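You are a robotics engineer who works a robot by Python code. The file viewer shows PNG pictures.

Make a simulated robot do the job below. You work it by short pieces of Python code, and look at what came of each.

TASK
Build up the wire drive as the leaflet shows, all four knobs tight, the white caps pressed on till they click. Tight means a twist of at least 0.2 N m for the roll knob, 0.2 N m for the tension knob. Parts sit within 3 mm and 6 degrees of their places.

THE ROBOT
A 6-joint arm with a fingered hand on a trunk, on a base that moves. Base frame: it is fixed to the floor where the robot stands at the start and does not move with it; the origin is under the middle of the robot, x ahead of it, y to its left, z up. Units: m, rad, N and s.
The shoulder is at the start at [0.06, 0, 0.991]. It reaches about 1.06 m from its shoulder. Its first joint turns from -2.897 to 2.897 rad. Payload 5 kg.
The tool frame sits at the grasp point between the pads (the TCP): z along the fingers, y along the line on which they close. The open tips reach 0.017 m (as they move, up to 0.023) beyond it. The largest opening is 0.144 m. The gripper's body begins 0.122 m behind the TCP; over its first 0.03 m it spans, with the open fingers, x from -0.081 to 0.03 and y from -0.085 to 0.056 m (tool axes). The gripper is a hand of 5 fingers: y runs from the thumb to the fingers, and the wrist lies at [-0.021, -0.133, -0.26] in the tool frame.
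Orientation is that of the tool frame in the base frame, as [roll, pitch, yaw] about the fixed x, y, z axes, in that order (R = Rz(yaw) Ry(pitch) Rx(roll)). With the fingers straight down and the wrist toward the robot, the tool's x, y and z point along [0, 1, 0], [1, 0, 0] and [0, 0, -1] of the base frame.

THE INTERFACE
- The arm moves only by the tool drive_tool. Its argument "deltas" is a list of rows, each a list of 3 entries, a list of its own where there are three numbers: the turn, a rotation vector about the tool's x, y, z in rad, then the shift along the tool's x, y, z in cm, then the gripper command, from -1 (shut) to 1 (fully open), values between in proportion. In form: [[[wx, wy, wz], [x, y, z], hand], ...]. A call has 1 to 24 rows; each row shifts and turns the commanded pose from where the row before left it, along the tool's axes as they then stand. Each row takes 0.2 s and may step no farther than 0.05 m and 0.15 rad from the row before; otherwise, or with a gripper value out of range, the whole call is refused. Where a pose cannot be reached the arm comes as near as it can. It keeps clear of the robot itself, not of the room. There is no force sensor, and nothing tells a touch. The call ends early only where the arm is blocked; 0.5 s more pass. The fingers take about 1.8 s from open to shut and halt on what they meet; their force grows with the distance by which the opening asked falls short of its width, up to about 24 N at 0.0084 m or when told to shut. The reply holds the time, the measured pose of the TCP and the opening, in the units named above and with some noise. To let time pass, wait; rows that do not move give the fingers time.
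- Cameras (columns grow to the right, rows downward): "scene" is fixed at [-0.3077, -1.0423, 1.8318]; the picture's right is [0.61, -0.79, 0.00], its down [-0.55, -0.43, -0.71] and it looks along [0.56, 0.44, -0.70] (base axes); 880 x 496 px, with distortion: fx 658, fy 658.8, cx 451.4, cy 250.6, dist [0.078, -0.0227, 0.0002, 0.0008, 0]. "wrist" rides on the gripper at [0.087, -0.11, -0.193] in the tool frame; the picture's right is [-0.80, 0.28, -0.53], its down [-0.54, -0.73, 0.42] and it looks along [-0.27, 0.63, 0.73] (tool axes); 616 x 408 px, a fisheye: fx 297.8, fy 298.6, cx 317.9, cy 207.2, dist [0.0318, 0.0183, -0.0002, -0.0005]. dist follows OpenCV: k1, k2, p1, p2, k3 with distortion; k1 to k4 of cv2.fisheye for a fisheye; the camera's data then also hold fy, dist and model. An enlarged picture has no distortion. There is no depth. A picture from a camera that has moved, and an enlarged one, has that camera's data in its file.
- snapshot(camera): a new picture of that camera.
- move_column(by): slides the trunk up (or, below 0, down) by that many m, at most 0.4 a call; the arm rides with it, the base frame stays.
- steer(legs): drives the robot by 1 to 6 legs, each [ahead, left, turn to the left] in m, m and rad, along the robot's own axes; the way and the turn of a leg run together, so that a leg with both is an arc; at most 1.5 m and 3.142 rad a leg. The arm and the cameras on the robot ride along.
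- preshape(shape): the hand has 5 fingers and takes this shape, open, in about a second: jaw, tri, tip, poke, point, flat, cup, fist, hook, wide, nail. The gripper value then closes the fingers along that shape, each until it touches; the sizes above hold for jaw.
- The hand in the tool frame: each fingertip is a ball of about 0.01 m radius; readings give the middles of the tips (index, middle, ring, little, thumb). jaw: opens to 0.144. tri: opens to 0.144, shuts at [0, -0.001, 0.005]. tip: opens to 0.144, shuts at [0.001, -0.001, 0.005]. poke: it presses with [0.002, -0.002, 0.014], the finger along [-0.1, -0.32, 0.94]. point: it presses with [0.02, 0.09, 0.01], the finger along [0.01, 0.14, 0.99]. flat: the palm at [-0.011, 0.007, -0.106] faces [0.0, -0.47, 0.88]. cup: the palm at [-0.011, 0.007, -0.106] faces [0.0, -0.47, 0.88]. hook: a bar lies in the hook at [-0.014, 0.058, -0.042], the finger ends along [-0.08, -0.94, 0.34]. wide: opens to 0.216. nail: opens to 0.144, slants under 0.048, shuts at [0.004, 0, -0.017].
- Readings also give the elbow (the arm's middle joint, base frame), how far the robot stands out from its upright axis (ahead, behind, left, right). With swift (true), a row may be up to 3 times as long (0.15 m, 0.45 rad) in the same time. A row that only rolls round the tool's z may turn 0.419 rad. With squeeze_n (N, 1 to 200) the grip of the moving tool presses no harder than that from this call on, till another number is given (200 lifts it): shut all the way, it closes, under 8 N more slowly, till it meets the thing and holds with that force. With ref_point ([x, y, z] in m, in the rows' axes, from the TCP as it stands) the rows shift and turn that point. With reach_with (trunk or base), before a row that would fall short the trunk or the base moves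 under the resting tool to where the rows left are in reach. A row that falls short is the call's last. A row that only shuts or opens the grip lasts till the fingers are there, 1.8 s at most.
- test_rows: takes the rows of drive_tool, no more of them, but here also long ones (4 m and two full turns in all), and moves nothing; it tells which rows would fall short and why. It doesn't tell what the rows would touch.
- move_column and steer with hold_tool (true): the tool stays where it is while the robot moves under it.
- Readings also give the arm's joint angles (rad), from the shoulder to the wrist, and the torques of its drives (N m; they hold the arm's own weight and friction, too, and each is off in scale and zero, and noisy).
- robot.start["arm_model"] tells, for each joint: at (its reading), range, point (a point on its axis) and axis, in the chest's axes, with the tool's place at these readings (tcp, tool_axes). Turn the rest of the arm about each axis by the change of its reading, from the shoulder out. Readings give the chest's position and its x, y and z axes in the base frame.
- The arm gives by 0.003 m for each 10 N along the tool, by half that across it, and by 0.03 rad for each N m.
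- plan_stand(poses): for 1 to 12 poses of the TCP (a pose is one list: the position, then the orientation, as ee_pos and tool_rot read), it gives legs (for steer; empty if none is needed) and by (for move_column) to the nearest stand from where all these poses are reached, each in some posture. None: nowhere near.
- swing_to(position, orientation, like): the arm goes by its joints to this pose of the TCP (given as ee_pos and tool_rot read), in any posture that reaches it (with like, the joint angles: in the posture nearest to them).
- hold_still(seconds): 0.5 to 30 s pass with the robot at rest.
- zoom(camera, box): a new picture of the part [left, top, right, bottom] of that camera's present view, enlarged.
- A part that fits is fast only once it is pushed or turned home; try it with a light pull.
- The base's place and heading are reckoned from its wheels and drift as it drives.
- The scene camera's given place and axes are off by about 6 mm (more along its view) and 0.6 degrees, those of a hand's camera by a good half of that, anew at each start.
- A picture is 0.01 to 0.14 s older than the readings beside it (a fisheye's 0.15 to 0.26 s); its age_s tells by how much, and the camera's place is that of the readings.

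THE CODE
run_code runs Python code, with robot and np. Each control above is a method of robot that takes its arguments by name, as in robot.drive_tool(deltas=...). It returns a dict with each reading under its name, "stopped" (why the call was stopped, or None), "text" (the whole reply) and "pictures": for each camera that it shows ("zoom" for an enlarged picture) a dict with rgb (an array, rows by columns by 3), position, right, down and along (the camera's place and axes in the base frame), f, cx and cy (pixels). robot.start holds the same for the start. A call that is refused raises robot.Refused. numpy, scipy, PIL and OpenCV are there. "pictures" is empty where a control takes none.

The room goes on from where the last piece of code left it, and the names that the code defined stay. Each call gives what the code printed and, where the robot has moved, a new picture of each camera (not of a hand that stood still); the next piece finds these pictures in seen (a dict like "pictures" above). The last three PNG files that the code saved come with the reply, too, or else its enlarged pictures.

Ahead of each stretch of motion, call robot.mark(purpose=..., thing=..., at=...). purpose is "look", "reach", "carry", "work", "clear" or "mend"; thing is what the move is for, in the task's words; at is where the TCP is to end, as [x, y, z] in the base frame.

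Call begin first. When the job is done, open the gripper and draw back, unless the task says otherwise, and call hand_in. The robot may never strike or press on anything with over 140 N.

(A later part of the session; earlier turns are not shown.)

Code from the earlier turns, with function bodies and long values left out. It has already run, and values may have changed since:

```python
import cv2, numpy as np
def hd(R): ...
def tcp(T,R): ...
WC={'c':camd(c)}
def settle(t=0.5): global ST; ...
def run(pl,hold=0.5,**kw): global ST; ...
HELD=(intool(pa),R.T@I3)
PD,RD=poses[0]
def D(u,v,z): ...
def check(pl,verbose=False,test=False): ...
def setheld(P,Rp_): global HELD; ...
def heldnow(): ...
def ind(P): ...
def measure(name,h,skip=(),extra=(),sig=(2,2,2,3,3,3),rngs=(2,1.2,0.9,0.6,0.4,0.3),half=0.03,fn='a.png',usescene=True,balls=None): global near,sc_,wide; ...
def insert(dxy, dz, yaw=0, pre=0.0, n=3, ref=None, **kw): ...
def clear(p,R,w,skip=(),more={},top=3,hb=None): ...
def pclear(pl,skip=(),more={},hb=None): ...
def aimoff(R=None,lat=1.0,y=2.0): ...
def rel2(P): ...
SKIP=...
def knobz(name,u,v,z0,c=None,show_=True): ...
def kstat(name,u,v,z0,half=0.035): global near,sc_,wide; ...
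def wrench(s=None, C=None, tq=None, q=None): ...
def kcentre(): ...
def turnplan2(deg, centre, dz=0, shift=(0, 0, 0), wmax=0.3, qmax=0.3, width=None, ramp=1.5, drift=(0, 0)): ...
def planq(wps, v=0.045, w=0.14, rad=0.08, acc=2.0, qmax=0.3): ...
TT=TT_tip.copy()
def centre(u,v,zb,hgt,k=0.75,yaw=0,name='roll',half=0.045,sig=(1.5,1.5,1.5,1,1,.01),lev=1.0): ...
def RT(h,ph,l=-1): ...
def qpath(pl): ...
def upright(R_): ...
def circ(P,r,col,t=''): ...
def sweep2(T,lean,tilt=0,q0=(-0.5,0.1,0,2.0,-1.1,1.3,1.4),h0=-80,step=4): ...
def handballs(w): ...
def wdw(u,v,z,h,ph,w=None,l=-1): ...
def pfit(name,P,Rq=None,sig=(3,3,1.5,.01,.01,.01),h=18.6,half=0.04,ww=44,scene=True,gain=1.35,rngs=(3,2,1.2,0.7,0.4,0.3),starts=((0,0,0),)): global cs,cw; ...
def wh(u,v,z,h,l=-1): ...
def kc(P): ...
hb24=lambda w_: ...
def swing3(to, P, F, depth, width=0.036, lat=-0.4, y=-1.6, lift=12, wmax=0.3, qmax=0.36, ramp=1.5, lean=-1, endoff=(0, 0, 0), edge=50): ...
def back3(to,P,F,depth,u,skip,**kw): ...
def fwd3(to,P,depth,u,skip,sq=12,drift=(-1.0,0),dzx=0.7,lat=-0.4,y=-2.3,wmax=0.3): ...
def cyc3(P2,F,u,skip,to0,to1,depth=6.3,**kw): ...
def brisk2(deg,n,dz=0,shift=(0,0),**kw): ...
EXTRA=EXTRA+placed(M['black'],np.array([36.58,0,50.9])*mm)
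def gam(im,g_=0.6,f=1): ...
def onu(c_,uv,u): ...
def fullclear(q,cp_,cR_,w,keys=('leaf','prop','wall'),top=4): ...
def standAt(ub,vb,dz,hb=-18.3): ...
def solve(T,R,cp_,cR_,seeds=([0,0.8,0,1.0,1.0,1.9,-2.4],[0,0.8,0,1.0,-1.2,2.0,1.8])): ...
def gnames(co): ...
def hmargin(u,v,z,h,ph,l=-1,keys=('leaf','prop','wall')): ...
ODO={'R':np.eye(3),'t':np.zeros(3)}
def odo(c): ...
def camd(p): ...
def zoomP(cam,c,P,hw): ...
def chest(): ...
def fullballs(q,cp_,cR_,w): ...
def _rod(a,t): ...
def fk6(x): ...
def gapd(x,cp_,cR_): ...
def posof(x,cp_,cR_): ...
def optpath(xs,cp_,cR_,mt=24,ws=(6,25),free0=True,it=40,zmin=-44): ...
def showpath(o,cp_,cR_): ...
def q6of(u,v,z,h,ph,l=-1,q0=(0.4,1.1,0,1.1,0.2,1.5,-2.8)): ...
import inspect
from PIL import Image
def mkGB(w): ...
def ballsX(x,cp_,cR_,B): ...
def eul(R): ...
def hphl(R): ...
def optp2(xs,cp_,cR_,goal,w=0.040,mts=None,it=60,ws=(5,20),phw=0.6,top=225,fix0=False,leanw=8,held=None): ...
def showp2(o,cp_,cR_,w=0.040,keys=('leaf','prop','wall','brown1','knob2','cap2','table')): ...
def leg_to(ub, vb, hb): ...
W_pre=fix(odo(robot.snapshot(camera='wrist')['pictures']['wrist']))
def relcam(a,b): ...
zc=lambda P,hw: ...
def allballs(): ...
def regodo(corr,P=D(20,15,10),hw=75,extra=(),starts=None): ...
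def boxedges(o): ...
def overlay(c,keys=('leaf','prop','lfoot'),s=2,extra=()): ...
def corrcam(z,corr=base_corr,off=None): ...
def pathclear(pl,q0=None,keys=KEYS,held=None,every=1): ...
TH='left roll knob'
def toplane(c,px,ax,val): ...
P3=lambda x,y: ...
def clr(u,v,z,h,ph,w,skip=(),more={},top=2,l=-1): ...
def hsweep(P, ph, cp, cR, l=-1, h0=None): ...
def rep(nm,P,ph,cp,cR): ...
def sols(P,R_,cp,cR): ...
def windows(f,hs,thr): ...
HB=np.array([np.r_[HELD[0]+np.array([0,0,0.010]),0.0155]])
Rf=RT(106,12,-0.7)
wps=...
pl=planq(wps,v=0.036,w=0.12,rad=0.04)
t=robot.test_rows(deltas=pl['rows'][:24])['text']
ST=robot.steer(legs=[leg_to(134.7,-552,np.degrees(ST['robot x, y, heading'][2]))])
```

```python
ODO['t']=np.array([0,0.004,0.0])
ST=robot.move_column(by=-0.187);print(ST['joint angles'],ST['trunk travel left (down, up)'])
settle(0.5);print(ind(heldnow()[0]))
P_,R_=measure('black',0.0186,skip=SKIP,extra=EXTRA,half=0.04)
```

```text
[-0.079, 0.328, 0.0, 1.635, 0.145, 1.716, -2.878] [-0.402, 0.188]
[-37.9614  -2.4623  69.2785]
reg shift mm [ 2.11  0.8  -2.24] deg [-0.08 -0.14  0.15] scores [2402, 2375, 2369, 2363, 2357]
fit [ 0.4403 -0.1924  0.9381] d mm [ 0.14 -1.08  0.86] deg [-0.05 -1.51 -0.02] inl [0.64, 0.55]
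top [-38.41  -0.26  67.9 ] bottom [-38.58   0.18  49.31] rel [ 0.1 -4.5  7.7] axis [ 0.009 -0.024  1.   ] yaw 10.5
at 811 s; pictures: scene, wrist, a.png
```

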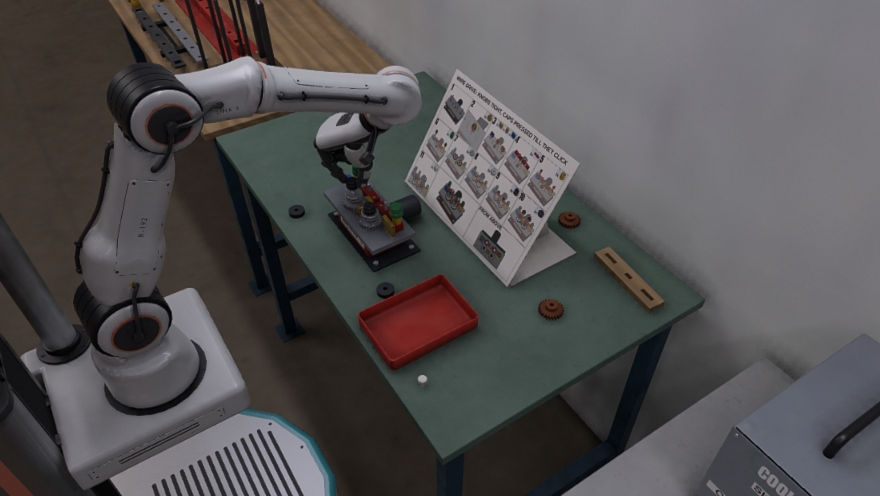

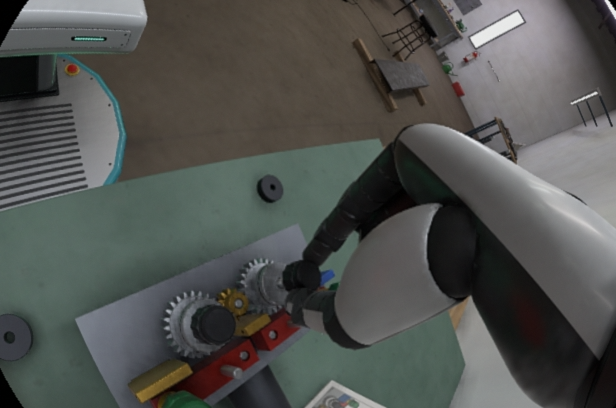

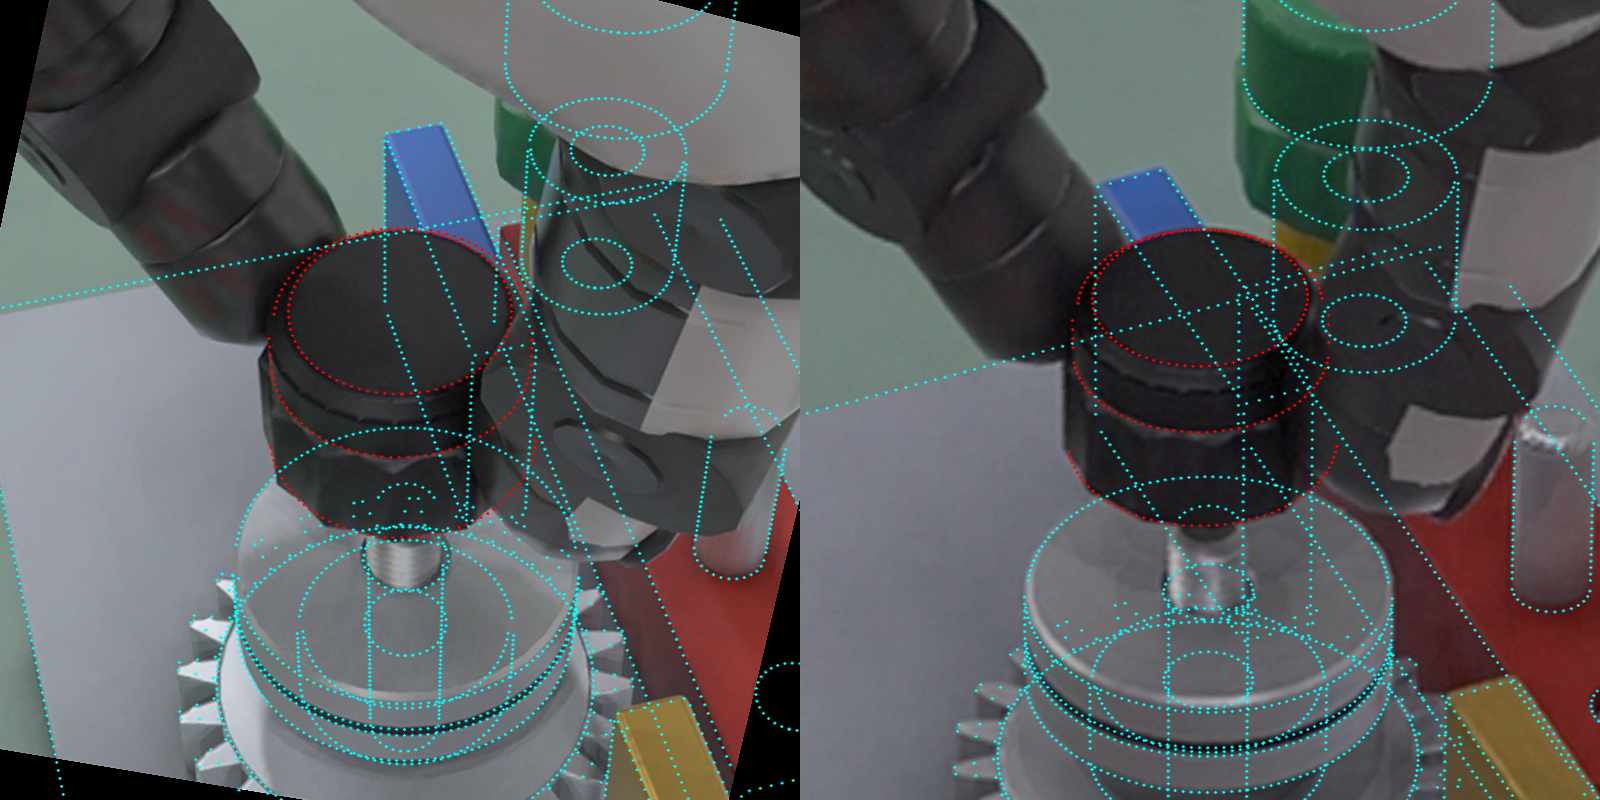

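```python
P_,R_=centre(-36.58,0,42,18.6,k=0.8,name='black',lev=0.6,half=0.035);print(ST['joint angles']);print(HELD[0]*1e3)
```

```text
t 812.3 p [ 0.4363 -0.1888  0.9301] hd 106.2 zaxis [ 0.181   0.0727 -0.9808] w 0.0173 idx [0.0013 0.0168 0.0068] thumb [-0.0008 -0.0244  0.0048] stopped None
 err mm [-2.9 -0.3  2.1] rot [ 0.0044  0.0025 -0.0026] ee-cam [ 1.2 -4.6  0.7] tq [0.09, -27.04, -0.4, -13.47, 1.81, 1.84, 0.04]
reg shift mm [ 2.63  0.04 -1.35] deg [-0.07 -0.4   0.12] scores [2355, 2329, 2325, 2324, 1778]
fit [ 0.4395 -0.1946  0.9322] d mm [-0.18 -0.44  0.61] deg [-0.12  0.   -0.  ] inl [0.61, 0.55]
top [-36.11  -0.4   61.96] bottom [-36.22  -0.15  43.36] rel [ 0.  -5.   8.3] axis [ 0.006 -0.013  1.   ] yaw 10.4
[-0.075, 0.344, 0.0, 1.632, 0.141, 1.717, -2.88]
[ 0.3519 -5.6542 -3.7113]
at 812 s; pictures: scene, wrist, a.png
```

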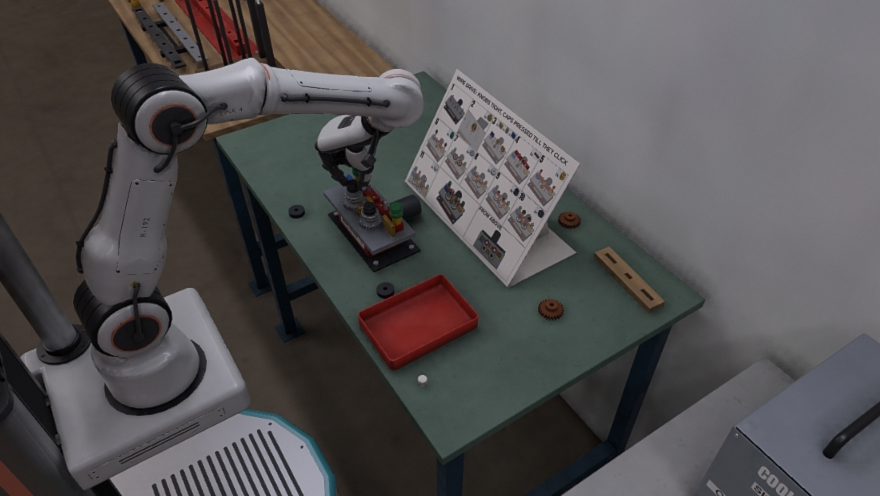

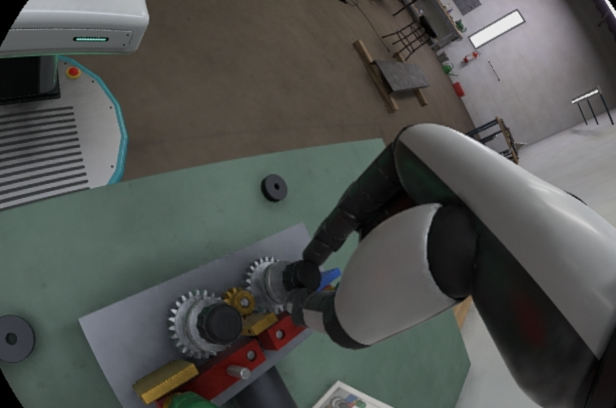

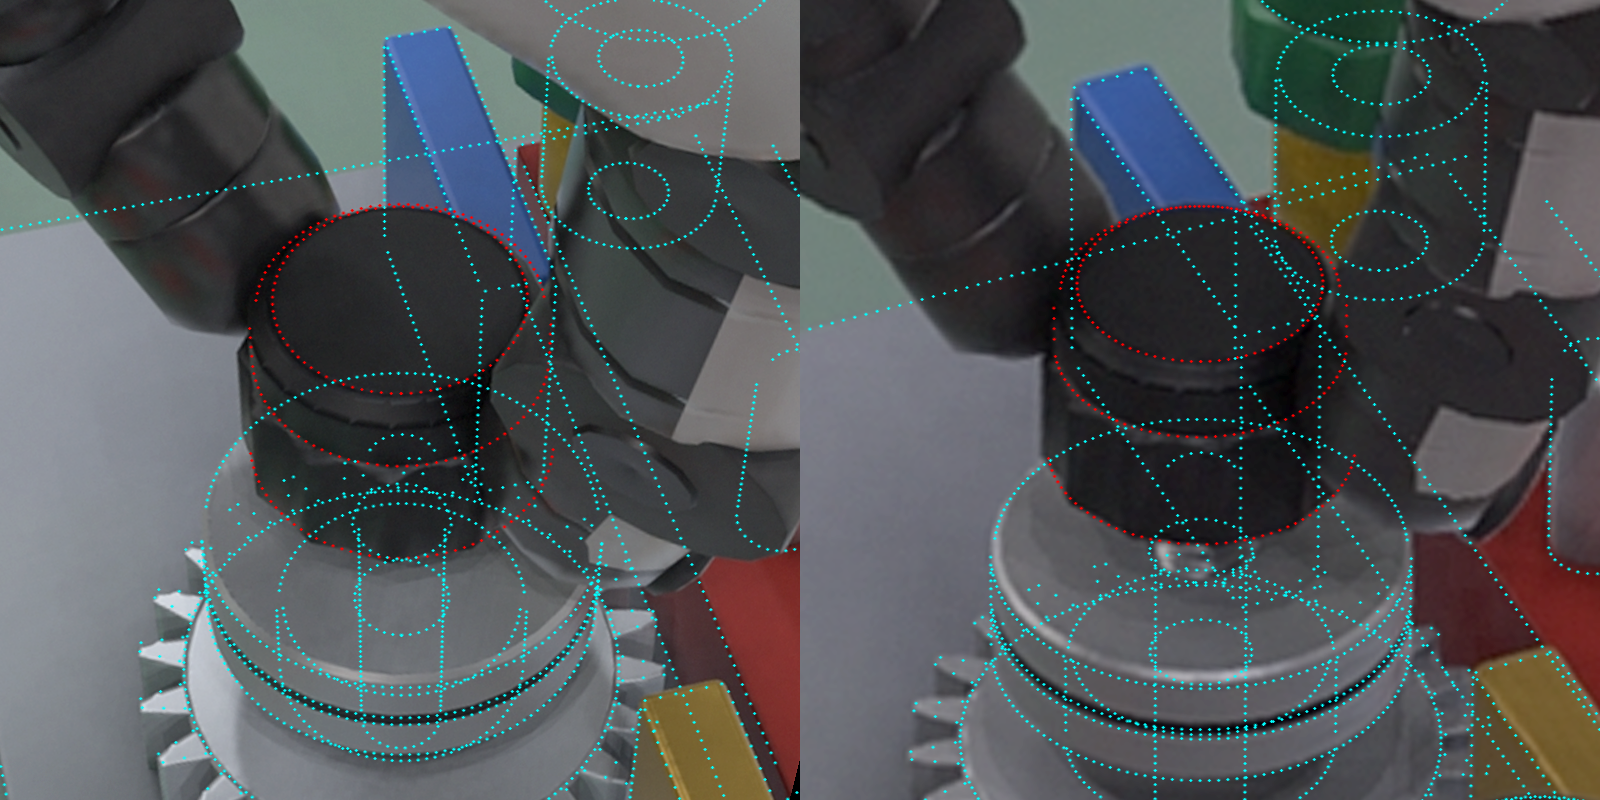

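```python
insert((0.1,0.1),6.0);F,tw=wrench()
P_,R_=measure('black',0.0186,skip=SKIP,extra=EXTRA,sig=(1.5,1.5,1.5,1,1,.01),half=0.035);print(HELD[0]*1e3)
```

```text
t 813.9 p [ 0.4367 -0.1883  0.9255] hd 106.2 zaxis [ 0.1835  0.0739 -0.9802] w 0.0166 idx [0.0011 0.0168 0.0061] thumb [-0.0013 -0.0232  0.0057] stopped None
 err mm [-2.2  0.5  2.8] rot [ 0.0026  0.0045 -0.0035] ee-cam [ 0.6 -5.7 -0.2] tq [-0.51, -24.69, -0.26, -12.19, 1.62, 1.81, 0.0]
F uvz [0.7 0.7 3.3] twist -0.06 +- 0.05 res [ 0.6  0.3  0.3  0.3  0.2 -0.2]
reg shift mm [ 1.91 -0.75 -2.56] deg [-0.07 -0.37  0.25] scores [2314, 2297, 2294, 2286, 1576]
fit [ 0.4392 -0.195   0.9272] d mm [ 0.03 -0.22  0.83] deg [-0.54  0.37 -0.  ] inl [0.6, 0.58]
top [-35.55  -0.52  57.  ] bottom [-35.5   -0.31  38.4 ] rel [ 0.1 -5.2  9.2] axis [-0.003 -0.012  1.   ] yaw 10.5
[ 0.219  -5.86   -4.5352]
at 814 s; pictures: scene, wrist, a.png
```

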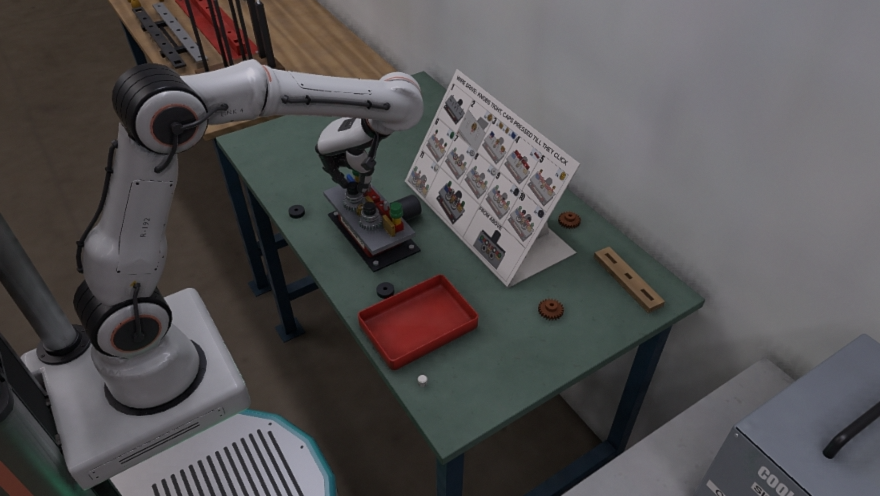

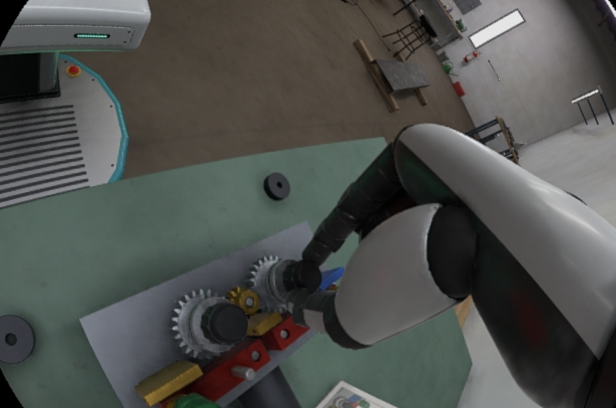

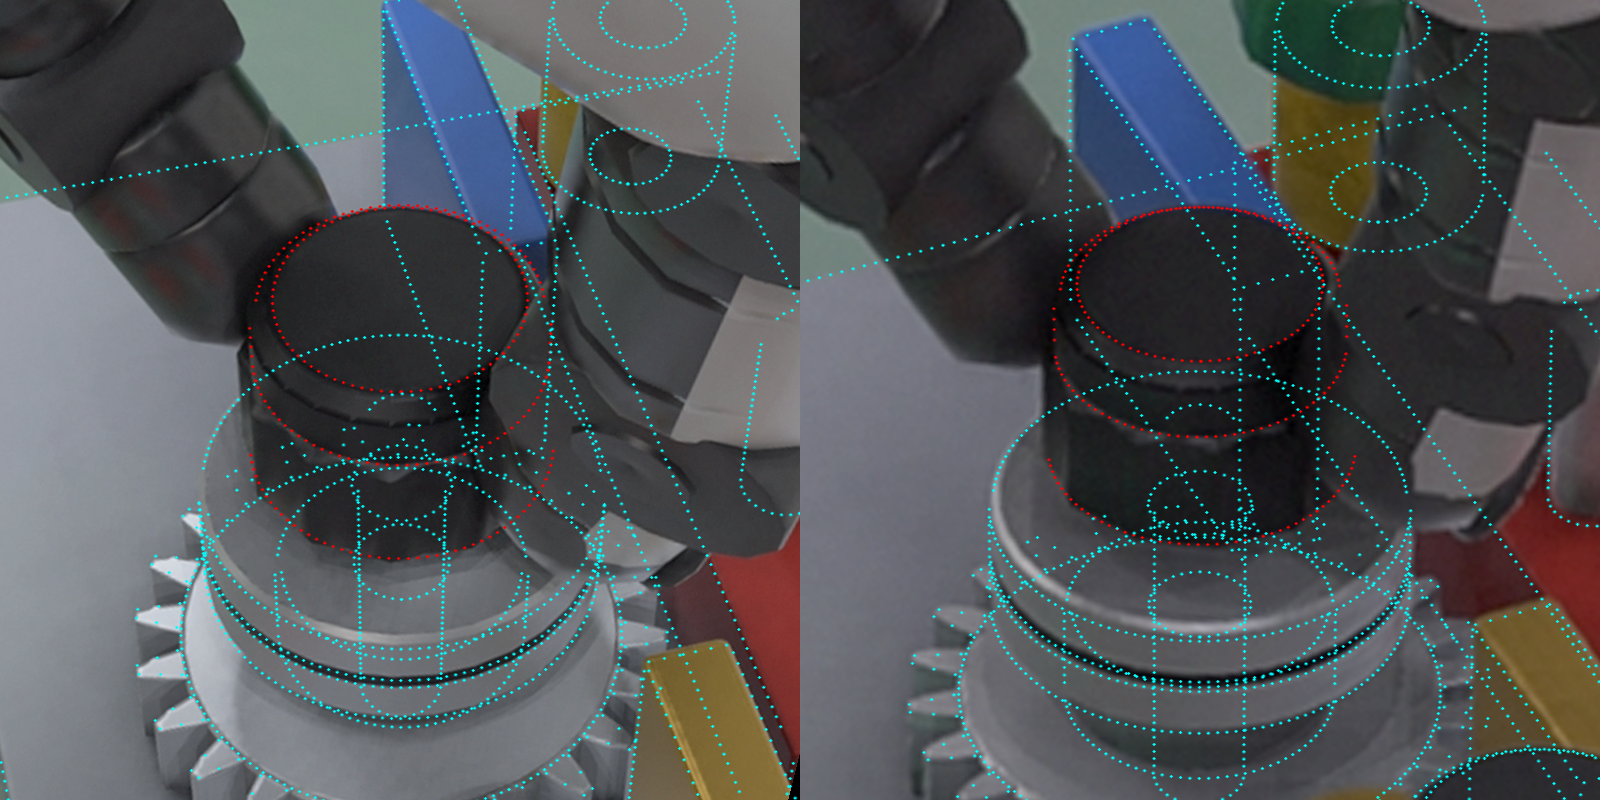

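```python
P_=D(-36.58,0,56.0);setheld(P_,RD);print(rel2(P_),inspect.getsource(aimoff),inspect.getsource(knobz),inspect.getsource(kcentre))
pl=turnplan2(-324,kc(P_),dz=-1.0,wmax=0.3,qmax=0.36,width=0,drift=(-0.5,0.2));print(check(pl));pclear(pl,skip=['rL','bkL','knob2'],hb=hb24)
Q=qpath(pl);print(np.abs(np.diff(Q,axis=0)).max(0).round(2),Q[-1].round(2))
for i in range(0,len(pl['P']),2): print(round(hd(pl['R'][i])),clear(pl['P'][i],pl['R'][i],0.024,skip=['rL','bkL','knob2'],hb=hb24,top=2))
```

```text
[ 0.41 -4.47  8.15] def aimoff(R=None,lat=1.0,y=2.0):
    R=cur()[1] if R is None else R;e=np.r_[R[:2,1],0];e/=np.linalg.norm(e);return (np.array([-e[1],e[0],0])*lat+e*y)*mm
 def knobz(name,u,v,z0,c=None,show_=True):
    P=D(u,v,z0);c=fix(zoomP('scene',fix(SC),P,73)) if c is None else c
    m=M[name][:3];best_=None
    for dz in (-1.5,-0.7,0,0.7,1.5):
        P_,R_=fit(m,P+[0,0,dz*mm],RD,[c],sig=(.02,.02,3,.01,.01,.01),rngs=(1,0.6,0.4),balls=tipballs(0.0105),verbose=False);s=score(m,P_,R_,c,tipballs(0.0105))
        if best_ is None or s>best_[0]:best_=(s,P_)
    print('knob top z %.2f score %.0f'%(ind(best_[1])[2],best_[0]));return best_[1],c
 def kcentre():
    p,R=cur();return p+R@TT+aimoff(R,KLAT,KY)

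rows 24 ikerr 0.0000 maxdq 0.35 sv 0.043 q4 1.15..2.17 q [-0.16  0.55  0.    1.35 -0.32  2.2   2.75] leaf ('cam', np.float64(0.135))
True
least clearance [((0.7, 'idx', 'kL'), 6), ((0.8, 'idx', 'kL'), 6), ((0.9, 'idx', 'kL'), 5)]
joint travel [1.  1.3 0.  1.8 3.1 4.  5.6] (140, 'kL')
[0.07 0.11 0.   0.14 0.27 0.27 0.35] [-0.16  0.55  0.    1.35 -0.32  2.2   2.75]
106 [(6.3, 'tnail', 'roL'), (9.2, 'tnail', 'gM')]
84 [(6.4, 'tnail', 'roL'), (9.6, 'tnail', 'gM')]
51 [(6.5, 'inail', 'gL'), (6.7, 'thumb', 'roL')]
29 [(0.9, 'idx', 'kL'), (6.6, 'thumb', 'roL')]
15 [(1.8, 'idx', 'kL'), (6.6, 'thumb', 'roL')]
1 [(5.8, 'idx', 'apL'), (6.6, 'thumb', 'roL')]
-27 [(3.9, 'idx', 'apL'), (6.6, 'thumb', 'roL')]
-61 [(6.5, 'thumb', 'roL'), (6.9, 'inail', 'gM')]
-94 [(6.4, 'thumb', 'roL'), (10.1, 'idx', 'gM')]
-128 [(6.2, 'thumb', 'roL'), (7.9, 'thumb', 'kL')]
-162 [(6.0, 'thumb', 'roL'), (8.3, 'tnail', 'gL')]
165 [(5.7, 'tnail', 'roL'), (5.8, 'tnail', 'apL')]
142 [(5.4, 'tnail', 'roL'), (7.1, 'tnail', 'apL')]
at 814 s; pictures: none, as the robot has not moved
```

```python
robot.mark(purpose='work',thing=TH,at=list(map(float,pl['P'][-1])))
run(pl,swift=True,hold=0.5);F,tw=wrench()
if 'rL' not in SKIP: SKIP.append('rL')
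P2=kstat('black',-36.58,0,54.9)
```

```text
t 819.7 p [ 0.4371 -0.1894  0.9244] hd 141.9 zaxis [ 0.1053  0.1689 -0.98  ] w 0.0183 idx [0.0011 0.0168 0.0061] thumb [-0.001  -0.0239  0.0052] stopped None
 err mm [0.4 0.1 2.5] rot [-0.0026  0.0077 -0.0082] ee-cam [-1.5 -4.3  0.4] tq [0.63, -29.2, -0.26, -11.1, 0.59, 2.02, 0.15]
F uvz [-1.7  2.   2.7] twist -0.02 +- 0.06 res [ 1.1 -0.6  1.2  0.7 -0.1 -0.4]
reg shift mm [-0.71 -1.15 -1.9 ] deg [0.07 0.25 0.22] scores [2508, 1850, 1744, 1646, 1026]
knob top z 55.03 score 91
wrist z 55.05 in hand lat,y,z [ 0.96 -4.26  7.64]
at 820 s; pictures: scene, wrist, a.png
```

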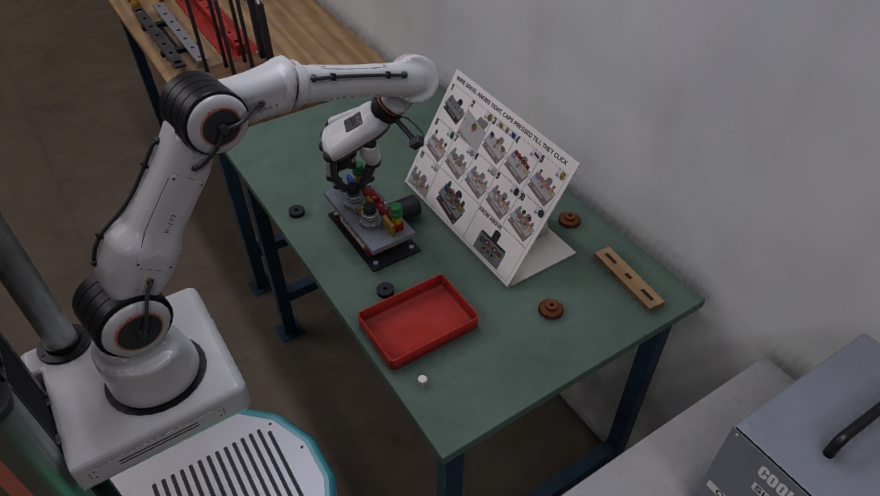

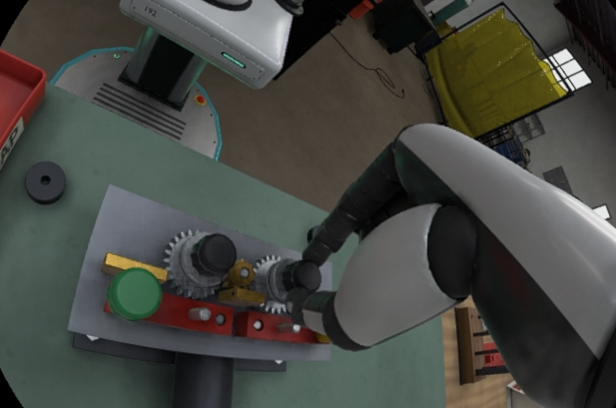

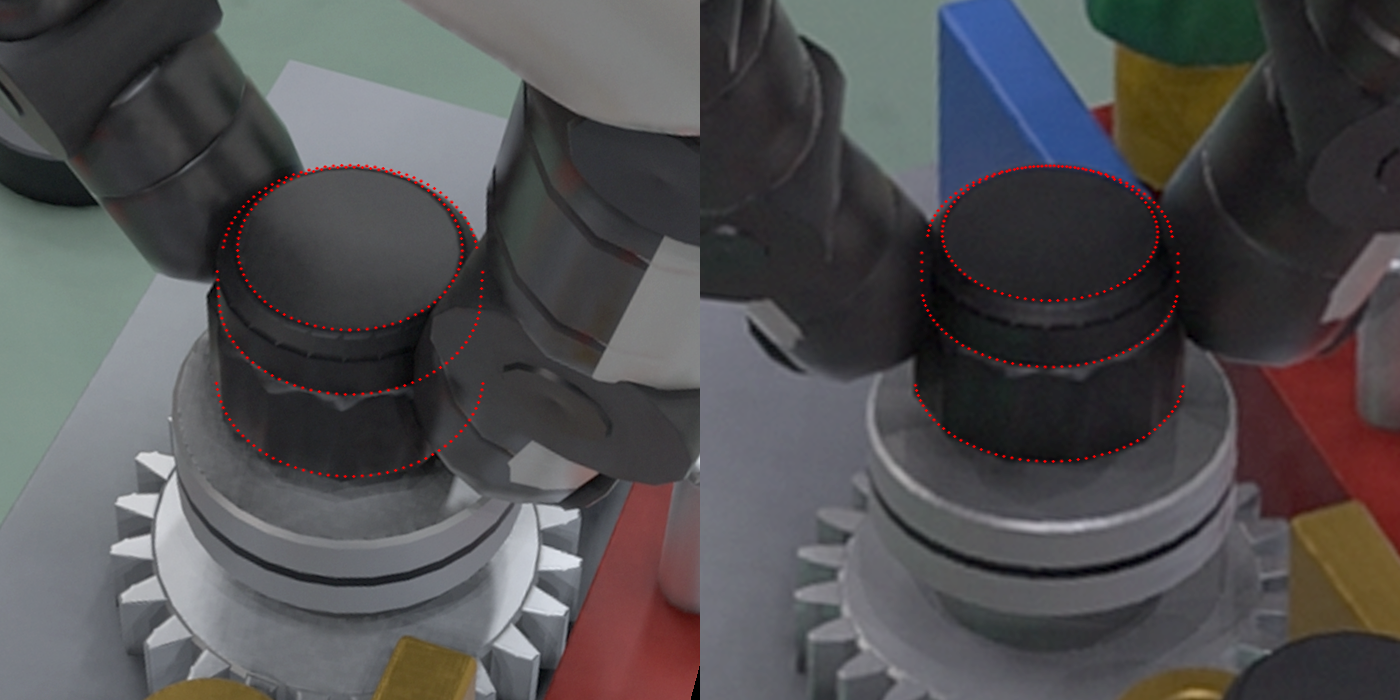

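```python
SKL=['rL','bkL','knob2']
pl=swing3(108,P2,F,6.3,lat=-1.2,y=-2.2);print(check(pl));Q=qpath(pl);print(Q[-1].round(2))
for i in range(0,len(pl['P']),1): print(round(hd(pl['R'][i])),ind(pl['P'][i]+pl['R'][i]@TT).round(1),clear(pl['P'][i],pl['R'][i],0.036,skip=SKL,hb=handballs,top=2))
```

```text
rows 24 ikerr 0.0000 maxdq 0.35 sv 0.041 q4 1.13..2.16 q [-0.12  0.48  0.    1.44 -0.06  1.93 -2.82] leaf ('wrist', np.float64(0.157))
True
joint travel [1.  1.5 0.  2.  3.1 4.1 5.6] (147, 'kR')
[-0.12  0.48  0.    1.44 -0.06  1.93 -2.82]
142 [-38.9  -3.7  47.4] [(4.4, 'thumb', 'apL'), (6.9, 'thumb', 'roL')]
148 [-38.4  -3.7  48.5] [(2.8, 'tnail', 'apL'), (8.0, 'thumb', 'roL')]
163 [-36.4  -2.2  56.6] [(5.7, 'tnail', 'apL'), (16.3, 'thumb', 'roL')]
179 [-36.1  -2.   60.6] [(12.2, 'tnail', 'apL'), (16.0, 'thumb', 'kL')]
-165 [-36.   -1.8  60.7] [(9.1, 'thumb', 'kL'), (17.6, 'thumb', 'apL')]
-148 [-35.9  -1.6  60.8] [(6.7, 'thumb', 'kL'), (18.2, 'tnail', 'gL')]
-131 [-35.9  -1.4  60.9] [(9.4, 'thumb', 'kL'), (18.6, 'tnail', 'gL')]
-115 [-36.   -1.2  60.9] [(16.1, 'thumb', 'kL'), (20.9, 'thumb', 'roL')]
-98 [-36.   -1.1  61. ] [(21.0, 'thumb', 'roL'), (21.2, 'inail', 'gM')]
-81 [-36.2  -0.9  61.1] [(18.9, 'inail', 'gM'), (21.2, 'thumb', 'roL')]
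-64 [-36.4  -0.8  61.1] [(19.1, 'inail', 'gM'), (21.4, 'thumb', 'roL')]
-48 [-36.6  -0.8  61.2] [(16.2, 'idx', 'apL'), (21.5, 'inail', 'gM')]
-31 [-36.7  -0.8  61.3] [(11.5, 'inail', 'apL'), (21.4, 'inail', 'roL')]
-18 [-36.9  -0.9  61.3] [(10.5, 'inail', 'apL'), (21.5, 'inail', 'roL')]
-9 [-37.   -0.9  61.4] [(11.3, 'inail', 'apL'), (18.9, 'idx', 'kL')]
-2 [-37.   -1.   61.4] [(12.9, 'inail', 'apL'), (15.1, 'idx', 'kL')]
5 [-37.1  -1.   61.4] [(11.9, 'idx', 'kL'), (15.3, 'inail', 'apL')]
13 [-37.2  -1.1  61.4] [(8.8, 'idx', 'kL'), (17.6, 'idx', 'apL')]
23 [-37.2  -1.2  61.5] [(6.4, 'idx', 'kL'), (19.8, 'inail', 'gL')]
36 [-37.2  -1.4  61.5] [(6.1, 'idx', 'kL'), (19.2, 'inail', 'gL')]
52 [-37.3  -1.5  61.6] [(10.4, 'idx', 'kL'), (20.2, 'inail', 'gL')]
69 [-37.2  -1.7  60.2] [(18.1, 'idx', 'kL'), (20.4, 'thumb', 'roL')]
86 [-37.1  -1.9  54.8] [(14.5, 'tnail', 'gM'), (15.1, 'thumb', 'roL')]
102 [-36.9  -2.   50.2] [(7.7, 'tnail', 'gM'), (10.7, 'thumb', 'roL')]
108 [-36.9  -2.   49.8] [(7.3, 'tnail', 'gM'), (10.3, 'thumb', 'roL')]
at 820 s; pictures: none, as the robot has not moved
```

```python
P2,F,tw=cyc3(P2,F,-36.58,SKL,108,-218,depth=6.0,drift=(-0.9,0.3))
```

```text
rows 24 ikerr 0.0000 maxdq 0.35 sv 0.041 q4 1.13..2.16 q [-0.12  0.48  0.    1.44 -0.06  1.93 -2.82] leaf ('wrist', np.float64(0.157))
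least clearance [((2.4, 'tnail', 'apL'), 0), ((2.8, 'tnail', 'apL'), 0), ((3.4, 'tnail', 'apL'), 1)]
t 827.1 p [ 0.4378 -0.1915  0.9256] hd 108.1 zaxis [-0.0006  0.0153 -0.9999] w 0.0353 idx [-0.0003  0.0285  0.0063] thumb [ 0.     -0.0303  0.0041] stopped None
 err mm [-0.7  0.7  0.7] rot [-0.0013 -0.0048  0.0009] ee-cam [-1.4 -4.6 -0.3] tq [-0.13, -29.42, -0.54, -13.62, 1.62, 2.09, 0.08]
reg shift mm [ 0.66 -0.13 -1.96] deg [0.12 0.2  0.08] scores [2252, 2230, 1993, 1552, 1458]
knob top z 54.98 score 93
wrist z 55.56 in hand lat,y,z [-1.28 -1.99  6.92]
t 828.7 p [ 0.4374 -0.1913  0.9249] hd 108.0 zaxis [-0.0044  0.0149 -0.9999] w 0.0193 idx [0.001  0.019  0.0057] thumb [ 0.0001 -0.0224  0.0041] stopped None
 err mm [-1.9 -0.2  0.3] rot [-0.0024  0.0002 -0.0019] ee-cam [ 0.5 -3.9 -0.1] tq [0.59, -30.65, -0.52, -13.72, 1.49, 1.95, 0.04]
closed: F uvz [-1.1 -0.2 -1.1] twist 0.03 +- 0.06 res [ 0.2 -1.   0.8  0.3 -0.2 -0.1]
rows 24 ikerr 0.0000 maxdq 0.35 sv 0.049 q4 1.15..2.17 q [-0.23  0.62  0.    1.22 -0.53  2.36  2.82] leaf ('wrist', np.float64(0.156))
least clearance [((5.9, 'idx', 'kL'), 5), ((6.0, 'idx', 'kL'), 4), ((6.0, 'idx', 'kL'), 4)]
t 834.5 p [ 0.4363 -0.1914  0.9247] hd 142.0 zaxis [-0.0099  0.0151 -0.9998] w 0.0179 idx [0.001  0.019  0.0057] thumb [ 0.0021 -0.0219  0.0041] stopped None
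 err mm [-0.5 -0.9  0.3] rot [ 0.0039 -0.0008 -0.0006] ee-cam [ 1.5 -4.7  1.6] tq [0.91, -32.89, -0.47, -13.08, 0.72, 1.49, -0.08]
F uvz [-0.7 -1.9  0.2] twist -0.03 +- 0.07 res [ 1.7 -1.3  1.6  1.2 -0.2 -0.6]
reg shift mm [ 1.76  0.13 -1.5 ] deg [0.13 0.43 0.23] scores [2333, 2326, 2325, 2182, 1974]
knob top z 53.88 score 96
wrist z 53.29 in hand lat,y,z [ 0.49 -2.38  5.07]
at 834 s; pictures: scene, wrist, a.png
```

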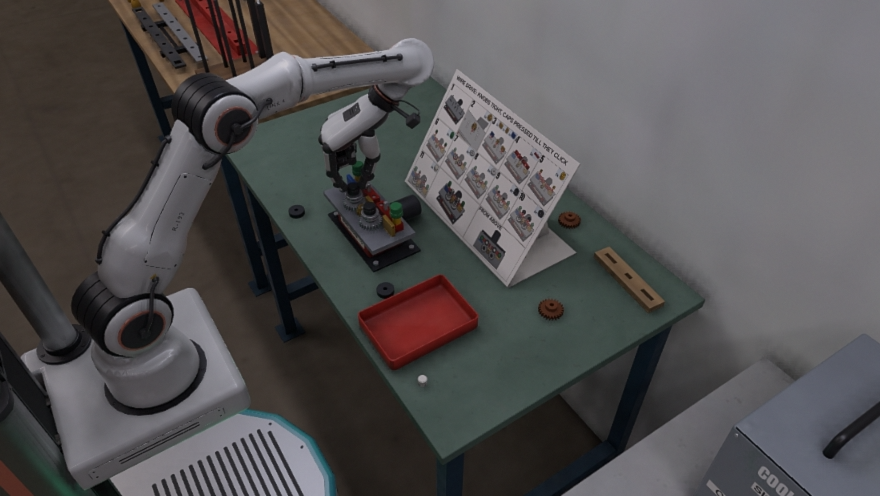

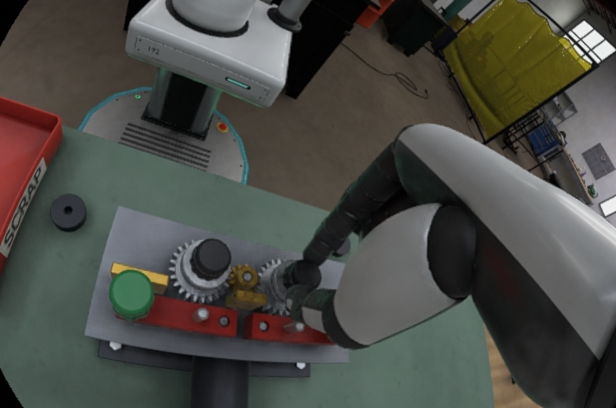

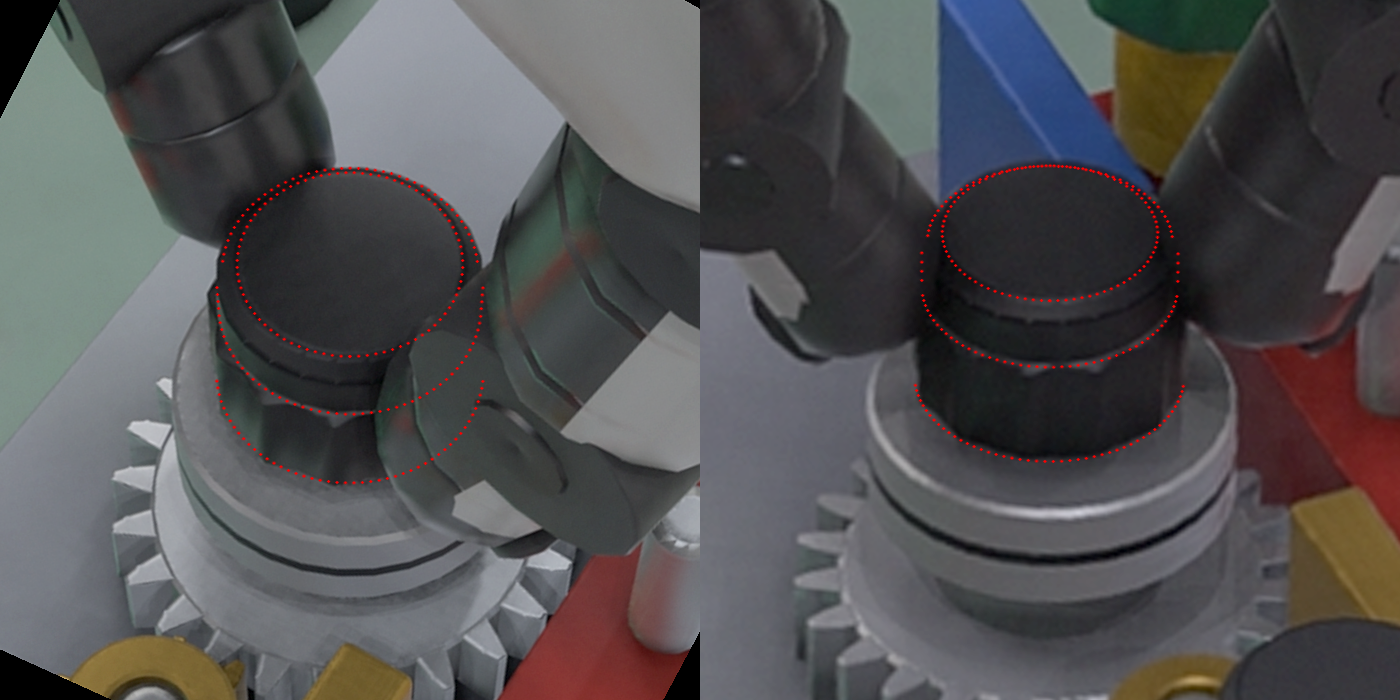

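```python
P2=D(-36.58,0,53.8)
P2,F,tw=cyc3(P2,F,-36.58,SKL,108,-218,depth=5.8,drift=(-0.9,0.0),dzx=0.4)
print('---');assert abs(tw)<0.2 and np.linalg.norm(F)<8
P2,F,tw=cyc3(P2,F,-36.58,SKL,108,-218,depth=5.4,drift=(-0.9,0.0),dzx=0.4)
```

```text
rows 24 ikerr 0.0000 maxdq 0.35 sv 0.042 q4 1.13..2.16 q [-0.12  0.48  0.    1.45 -0.06  1.92 -2.82] leaf ('wrist', np.float64(0.152))
least clearance [((2.7, 'thumb', 'apL'), 0), ((2.9, 'tnail', 'apL'), 1), ((3.1, 'thumb', 'apL'), 0)]
t 842.0 p [ 0.4355 -0.1912  0.926 ] hd 108.0 zaxis [-0.0003  0.0087 -1.    ] w 0.0385 idx [0.0002 0.029  0.0062] thumb [-0.0005 -0.0299  0.0048] stopped None
 err mm [-2.3  1.   3.2] rot [-0.0079 -0.0051  0.0002] ee-cam [ 0.6 -3.4 -0.4] tq [0.22, -29.02, -0.45, -13.32, 1.65, 1.98, 0.02]
reg shift mm [ 2.32 -0.01 -2.22] deg [0.08 0.06 0.12] scores [2216, 2206, 2197, 2131, 1671]
knob top z 53.84 score 93
wrist z 54.37 in hand lat,y,z [-1.83 -2.58  5.55]
t 843.6 p [ 0.4368 -0.1903  0.926 ] hd 107.9 zaxis [ 0.0014  0.0085 -1.    ] w 0.0233 idx [0.0004 0.0184 0.0056] thumb [-0.0002 -0.0221  0.0039] stopped None
 err mm [-2.5  0.8  2.4] rot [-0.0015 -0.0027 -0.0034] ee-cam [ 0.5 -4.5 -0.5] tq [0.2, -30.05, -0.71, -13.83, 1.65, 2.07, -0.02]
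closed: F uvz [-0.4 -0.  -1.2] twist -0.04 +- 0.06 res [ 0.4 -0.1  0.4  0.3  0.  -0.2]
rows 24 ikerr 0.0000 maxdq 0.35 sv 0.052 q4 1.17..2.17 q [-0.23  0.61  0.    1.24 -0.52  2.34  2.84] leaf ('wrist', np.float64(0.16))
least clearance [((6.0, 'idx', 'kL'), 5), ((6.1, 'idx', 'kL'), 5), ((6.5, 'idx', 'kL'), 4)]
t 849.3 p [ 0.4376 -0.191   0.9261] hd 142.0 zaxis [-0.005  0.003 -1.   ] w 0.0232 idx [0.0009 0.0202 0.0059] thumb [-0.0002 -0.0221  0.0039] stopped None
 err mm [ 1.7 -1.6  0.8] rot [-0.0062  0.0027 -0.0002] ee-cam [ 0.9 -4.7 -0.5] tq [2.56, -33.46, -0.59, -12.53, -0.22, 1.6, 0.25]
F uvz [-4.6  0.2 -1.3] twist 0.04 +- 0.06 res [ 1.6 -1.5  1.7  1.2 -0.2 -0.5]
reg shift mm [ 0.37 -1.23 -3.32] deg [0.11 0.39 0.27] scores [2326, 2311, 2153, 1543, 1216]
knob top z 52.77 score 94
wrist z 52.28 in hand lat,y,z [-0.38 -1.79  4.51]
---
rows 24 ikerr 0.0000 maxdq 0.35 sv 0.043 q4 1.14..2.16 q [-0.12  0.48  0.    1.45 -0.05  1.92 -2.82] leaf ('wrist', np.float64(0.154))
least clearance [((2.3, 'tnail', 'apL'), 1), ((2.6, 'thumb', 'apL'), 0), ((3.0, 'thumb', 'apL'), 0)]
t 856.6 p [ 0.4384 -0.1903  0.9243] hd 107.5 zaxis [ 0.0068  0.0225 -0.9997] w 0.0379 idx [-0.0014  0.029   0.0064] thumb [ 0.001  -0.0296  0.0036] stopped None
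 err mm [0.1 1.3 3.3] rot [ 0.0059 -0.0121 -0.0082] ee-cam [-1.2 -3.7 -0.7] tq [0.2, -29.2, -0.5, -13.66, 1.67, 2.02, 0.05]
reg shift mm [ 0.88  0.34 -1.52] deg [0.15 0.06 0.22] scores [2249, 2248, 1969, 1866, 1621]
knob top z 52.66 score 95
wrist z 53.20 in hand lat,y,z [ 0.01 -3.36  5.4 ]
t 858.2 p [ 0.4358 -0.1909  0.9243] hd 107.7 zaxis [ 0.0057  0.0241 -0.9997] w 0.0213 idx [0.001  0.0193 0.0057] thumb [ 0.0001 -0.0216  0.0043] stopped None
 err mm [-3.5  0.2  1.5] rot [-0.0011 -0.     -0.0012] ee-cam [ 1.2 -5.8 -0.3] tq [0.3, -30.65, -0.5, -13.54, 1.63, 1.97, 0.06]
closed: F uvz [-0.5 -0.2 -0.7] twist 0.06 +- 0.06 res [-0.1 -1.6  0.9  0.2 -0.4  0. ]
rows 24 ikerr 0.0000 maxdq 0.35 sv 0.049 q4 1.16..2.18 q [-0.22  0.62  0.    1.24 -0.51  2.35  2.82] leaf ('wrist', np.float64(0.156))
least clearance [((6.1, 'tnail', 'roL'), 22), ((6.1, 'tnail', 'roL'), 22), ((6.1, 'tnail', 'roL'), 23)]
t 863.9 p [ 0.4357 -0.1896  0.9233] hd 142.2 zaxis [-0.0073  0.0129 -0.9999] w 0.0212 idx [0.0007 0.0181 0.0054] thumb [ 0.0002 -0.0231  0.0046] stopped None
 err mm [ 0.8  0.4 -0.3] rot [-0.0115 -0.0003  0.0032] ee-cam [ 0.7 -6.  -0.6] tq [0.84, -32.97, -0.62, -11.52, 0.58, 2.57, 0.26]
F uvz [-2.4  3.7 -1.1] twist 0.04 +- 0.06 res [ 1.5 -1.3  1.5  1.1 -0.2 -0.5]
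reg shift mm [ 1.17 -1.63 -2.  ] deg [0.15 0.47 0.14] scores [2311, 2292, 1923, 1582, 1418]
knob top z 51.65 score 96
wrist z 51.26 in hand lat,y,z [-0.23 -3.28  4.92]
at 864 s; pictures: scene, wrist, a.png
```

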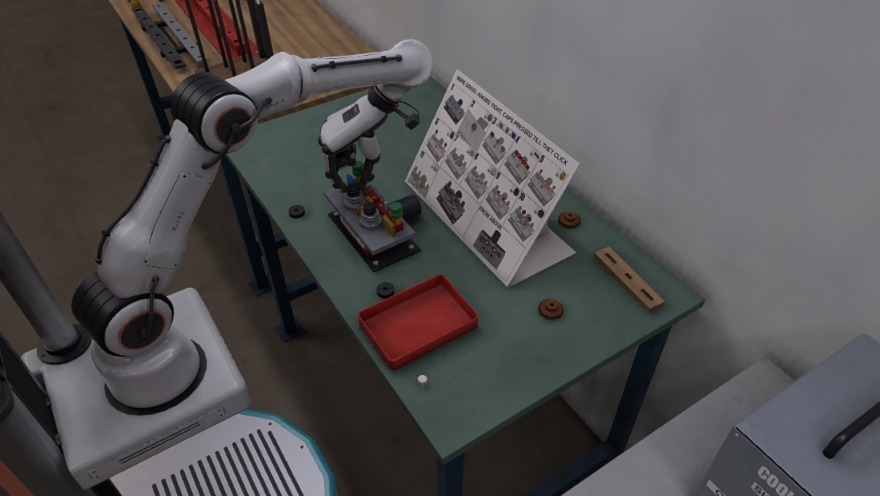

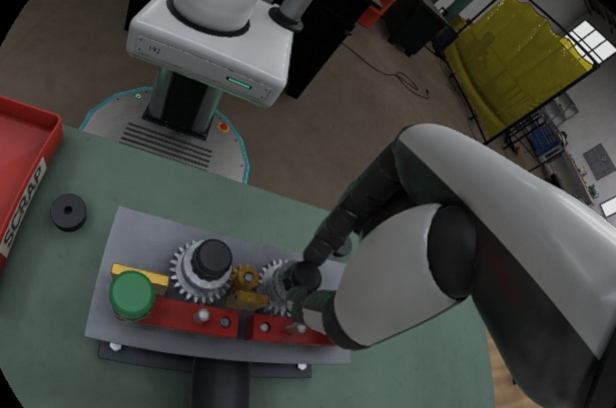

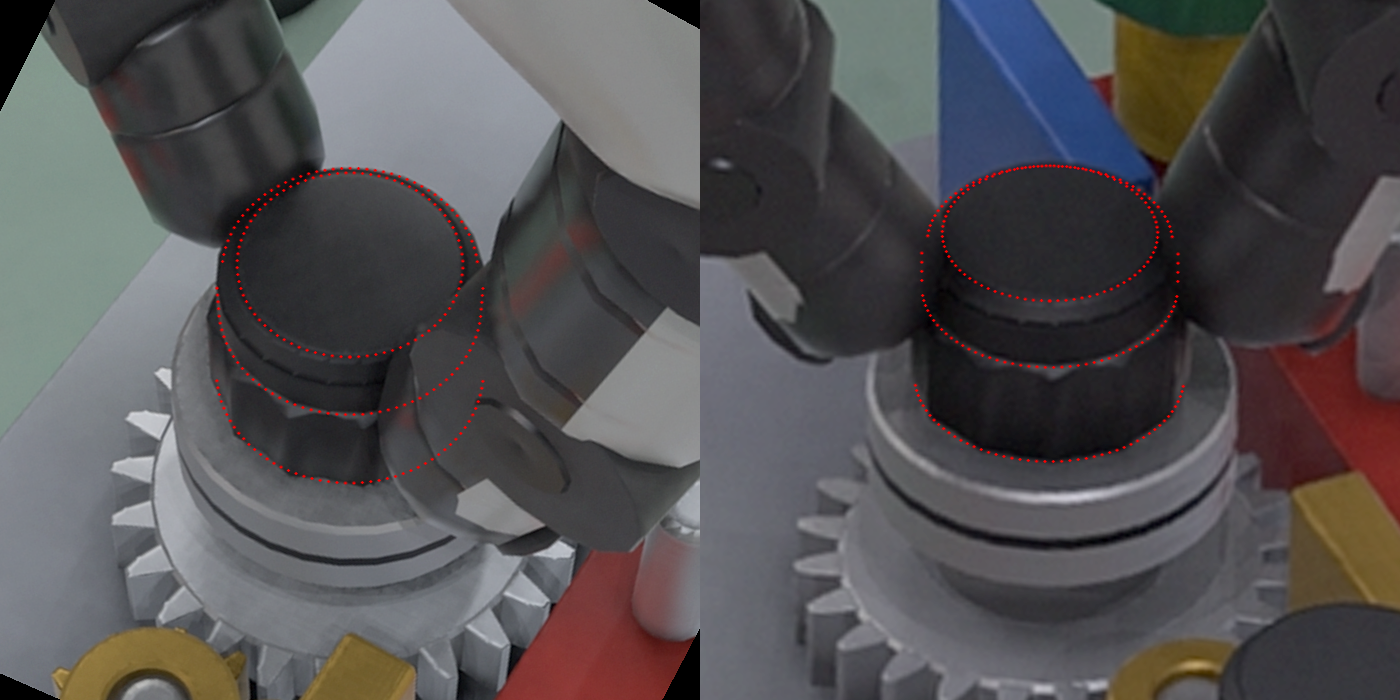

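```python
P2=D(-36.58,0,51.5)
pl=swing3(92,P2,F,8.4,lat=-1.2,y=-2.2);print(check(pl));pclear(pl,skip=SKL,hb=handballs);print(clear(pl['P'][-1],pl['R'][-1],0.036,skip=SKL,hb=handballs))
P2=back3(92,P2,F,8.4,-36.58,SKL,lat=-1.2,y=-2.2);wrench()
```

```text
rows 23 ikerr 0.0000 maxdq 0.35 sv 0.043 q4 1.13..2.17 q [-0.08  0.4   0.    1.59  0.13  1.69 -2.55] leaf ('wrist', np.float64(0.152))
True
least clearance [((1.5, 'tnail', 'apL'), 1), ((2.5, 'thumb', 'apL'), 0), ((2.7, 'thumb', 'apL'), 0)]
[(3.0, 'tnail', 'gM'), (4.2, 'thumb', 'roL'), (12.2, 'tnail', 'phub')]
rows 23 ikerr 0.0000 maxdq 0.35 sv 0.043 q4 1.13..2.17 q [-0.08  0.4   0.    1.59  0.13  1.69 -2.55] leaf ('wrist', np.float64(0.152))
least clearance [((1.5, 'tnail', 'apL'), 1), ((2.5, 'thumb', 'apL'), 0), ((2.7, 'thumb', 'apL'), 0)]
t 871.2 p [ 0.4405 -0.1905  0.9203] hd 91.4 zaxis [ 0.0075  0.0238 -0.9997] w 0.0378 idx [0.0005 0.0283 0.0048] thumb [-0.0006 -0.031   0.0046] stopped None
 err mm [1.2 1.7 2.6] rot [ 0.0064 -0.0079 -0.0109] ee-cam [-1.2 -3.3 -1.1] tq [-0.03, -27.69, -0.45, -13.69, 1.79, 1.7, 0.02]
reg shift mm [ 1.84  0.26 -1.91] deg [ 0.17 -0.13  0.23] scores [2141, 2140, 2136, 2003, 1592]
knob top z 51.62 score 93
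wrist z 51.80 in hand lat,y,z [ 1.73 -3.02  8.47]
F uvz [-0.  -0.1  0.6] twist 0.03 +- 0.05 res [-0.2 -0.2 -0.  -0.1 -0.1  0.1]
at 871 s; pictures: scene, wrist, a.png
```

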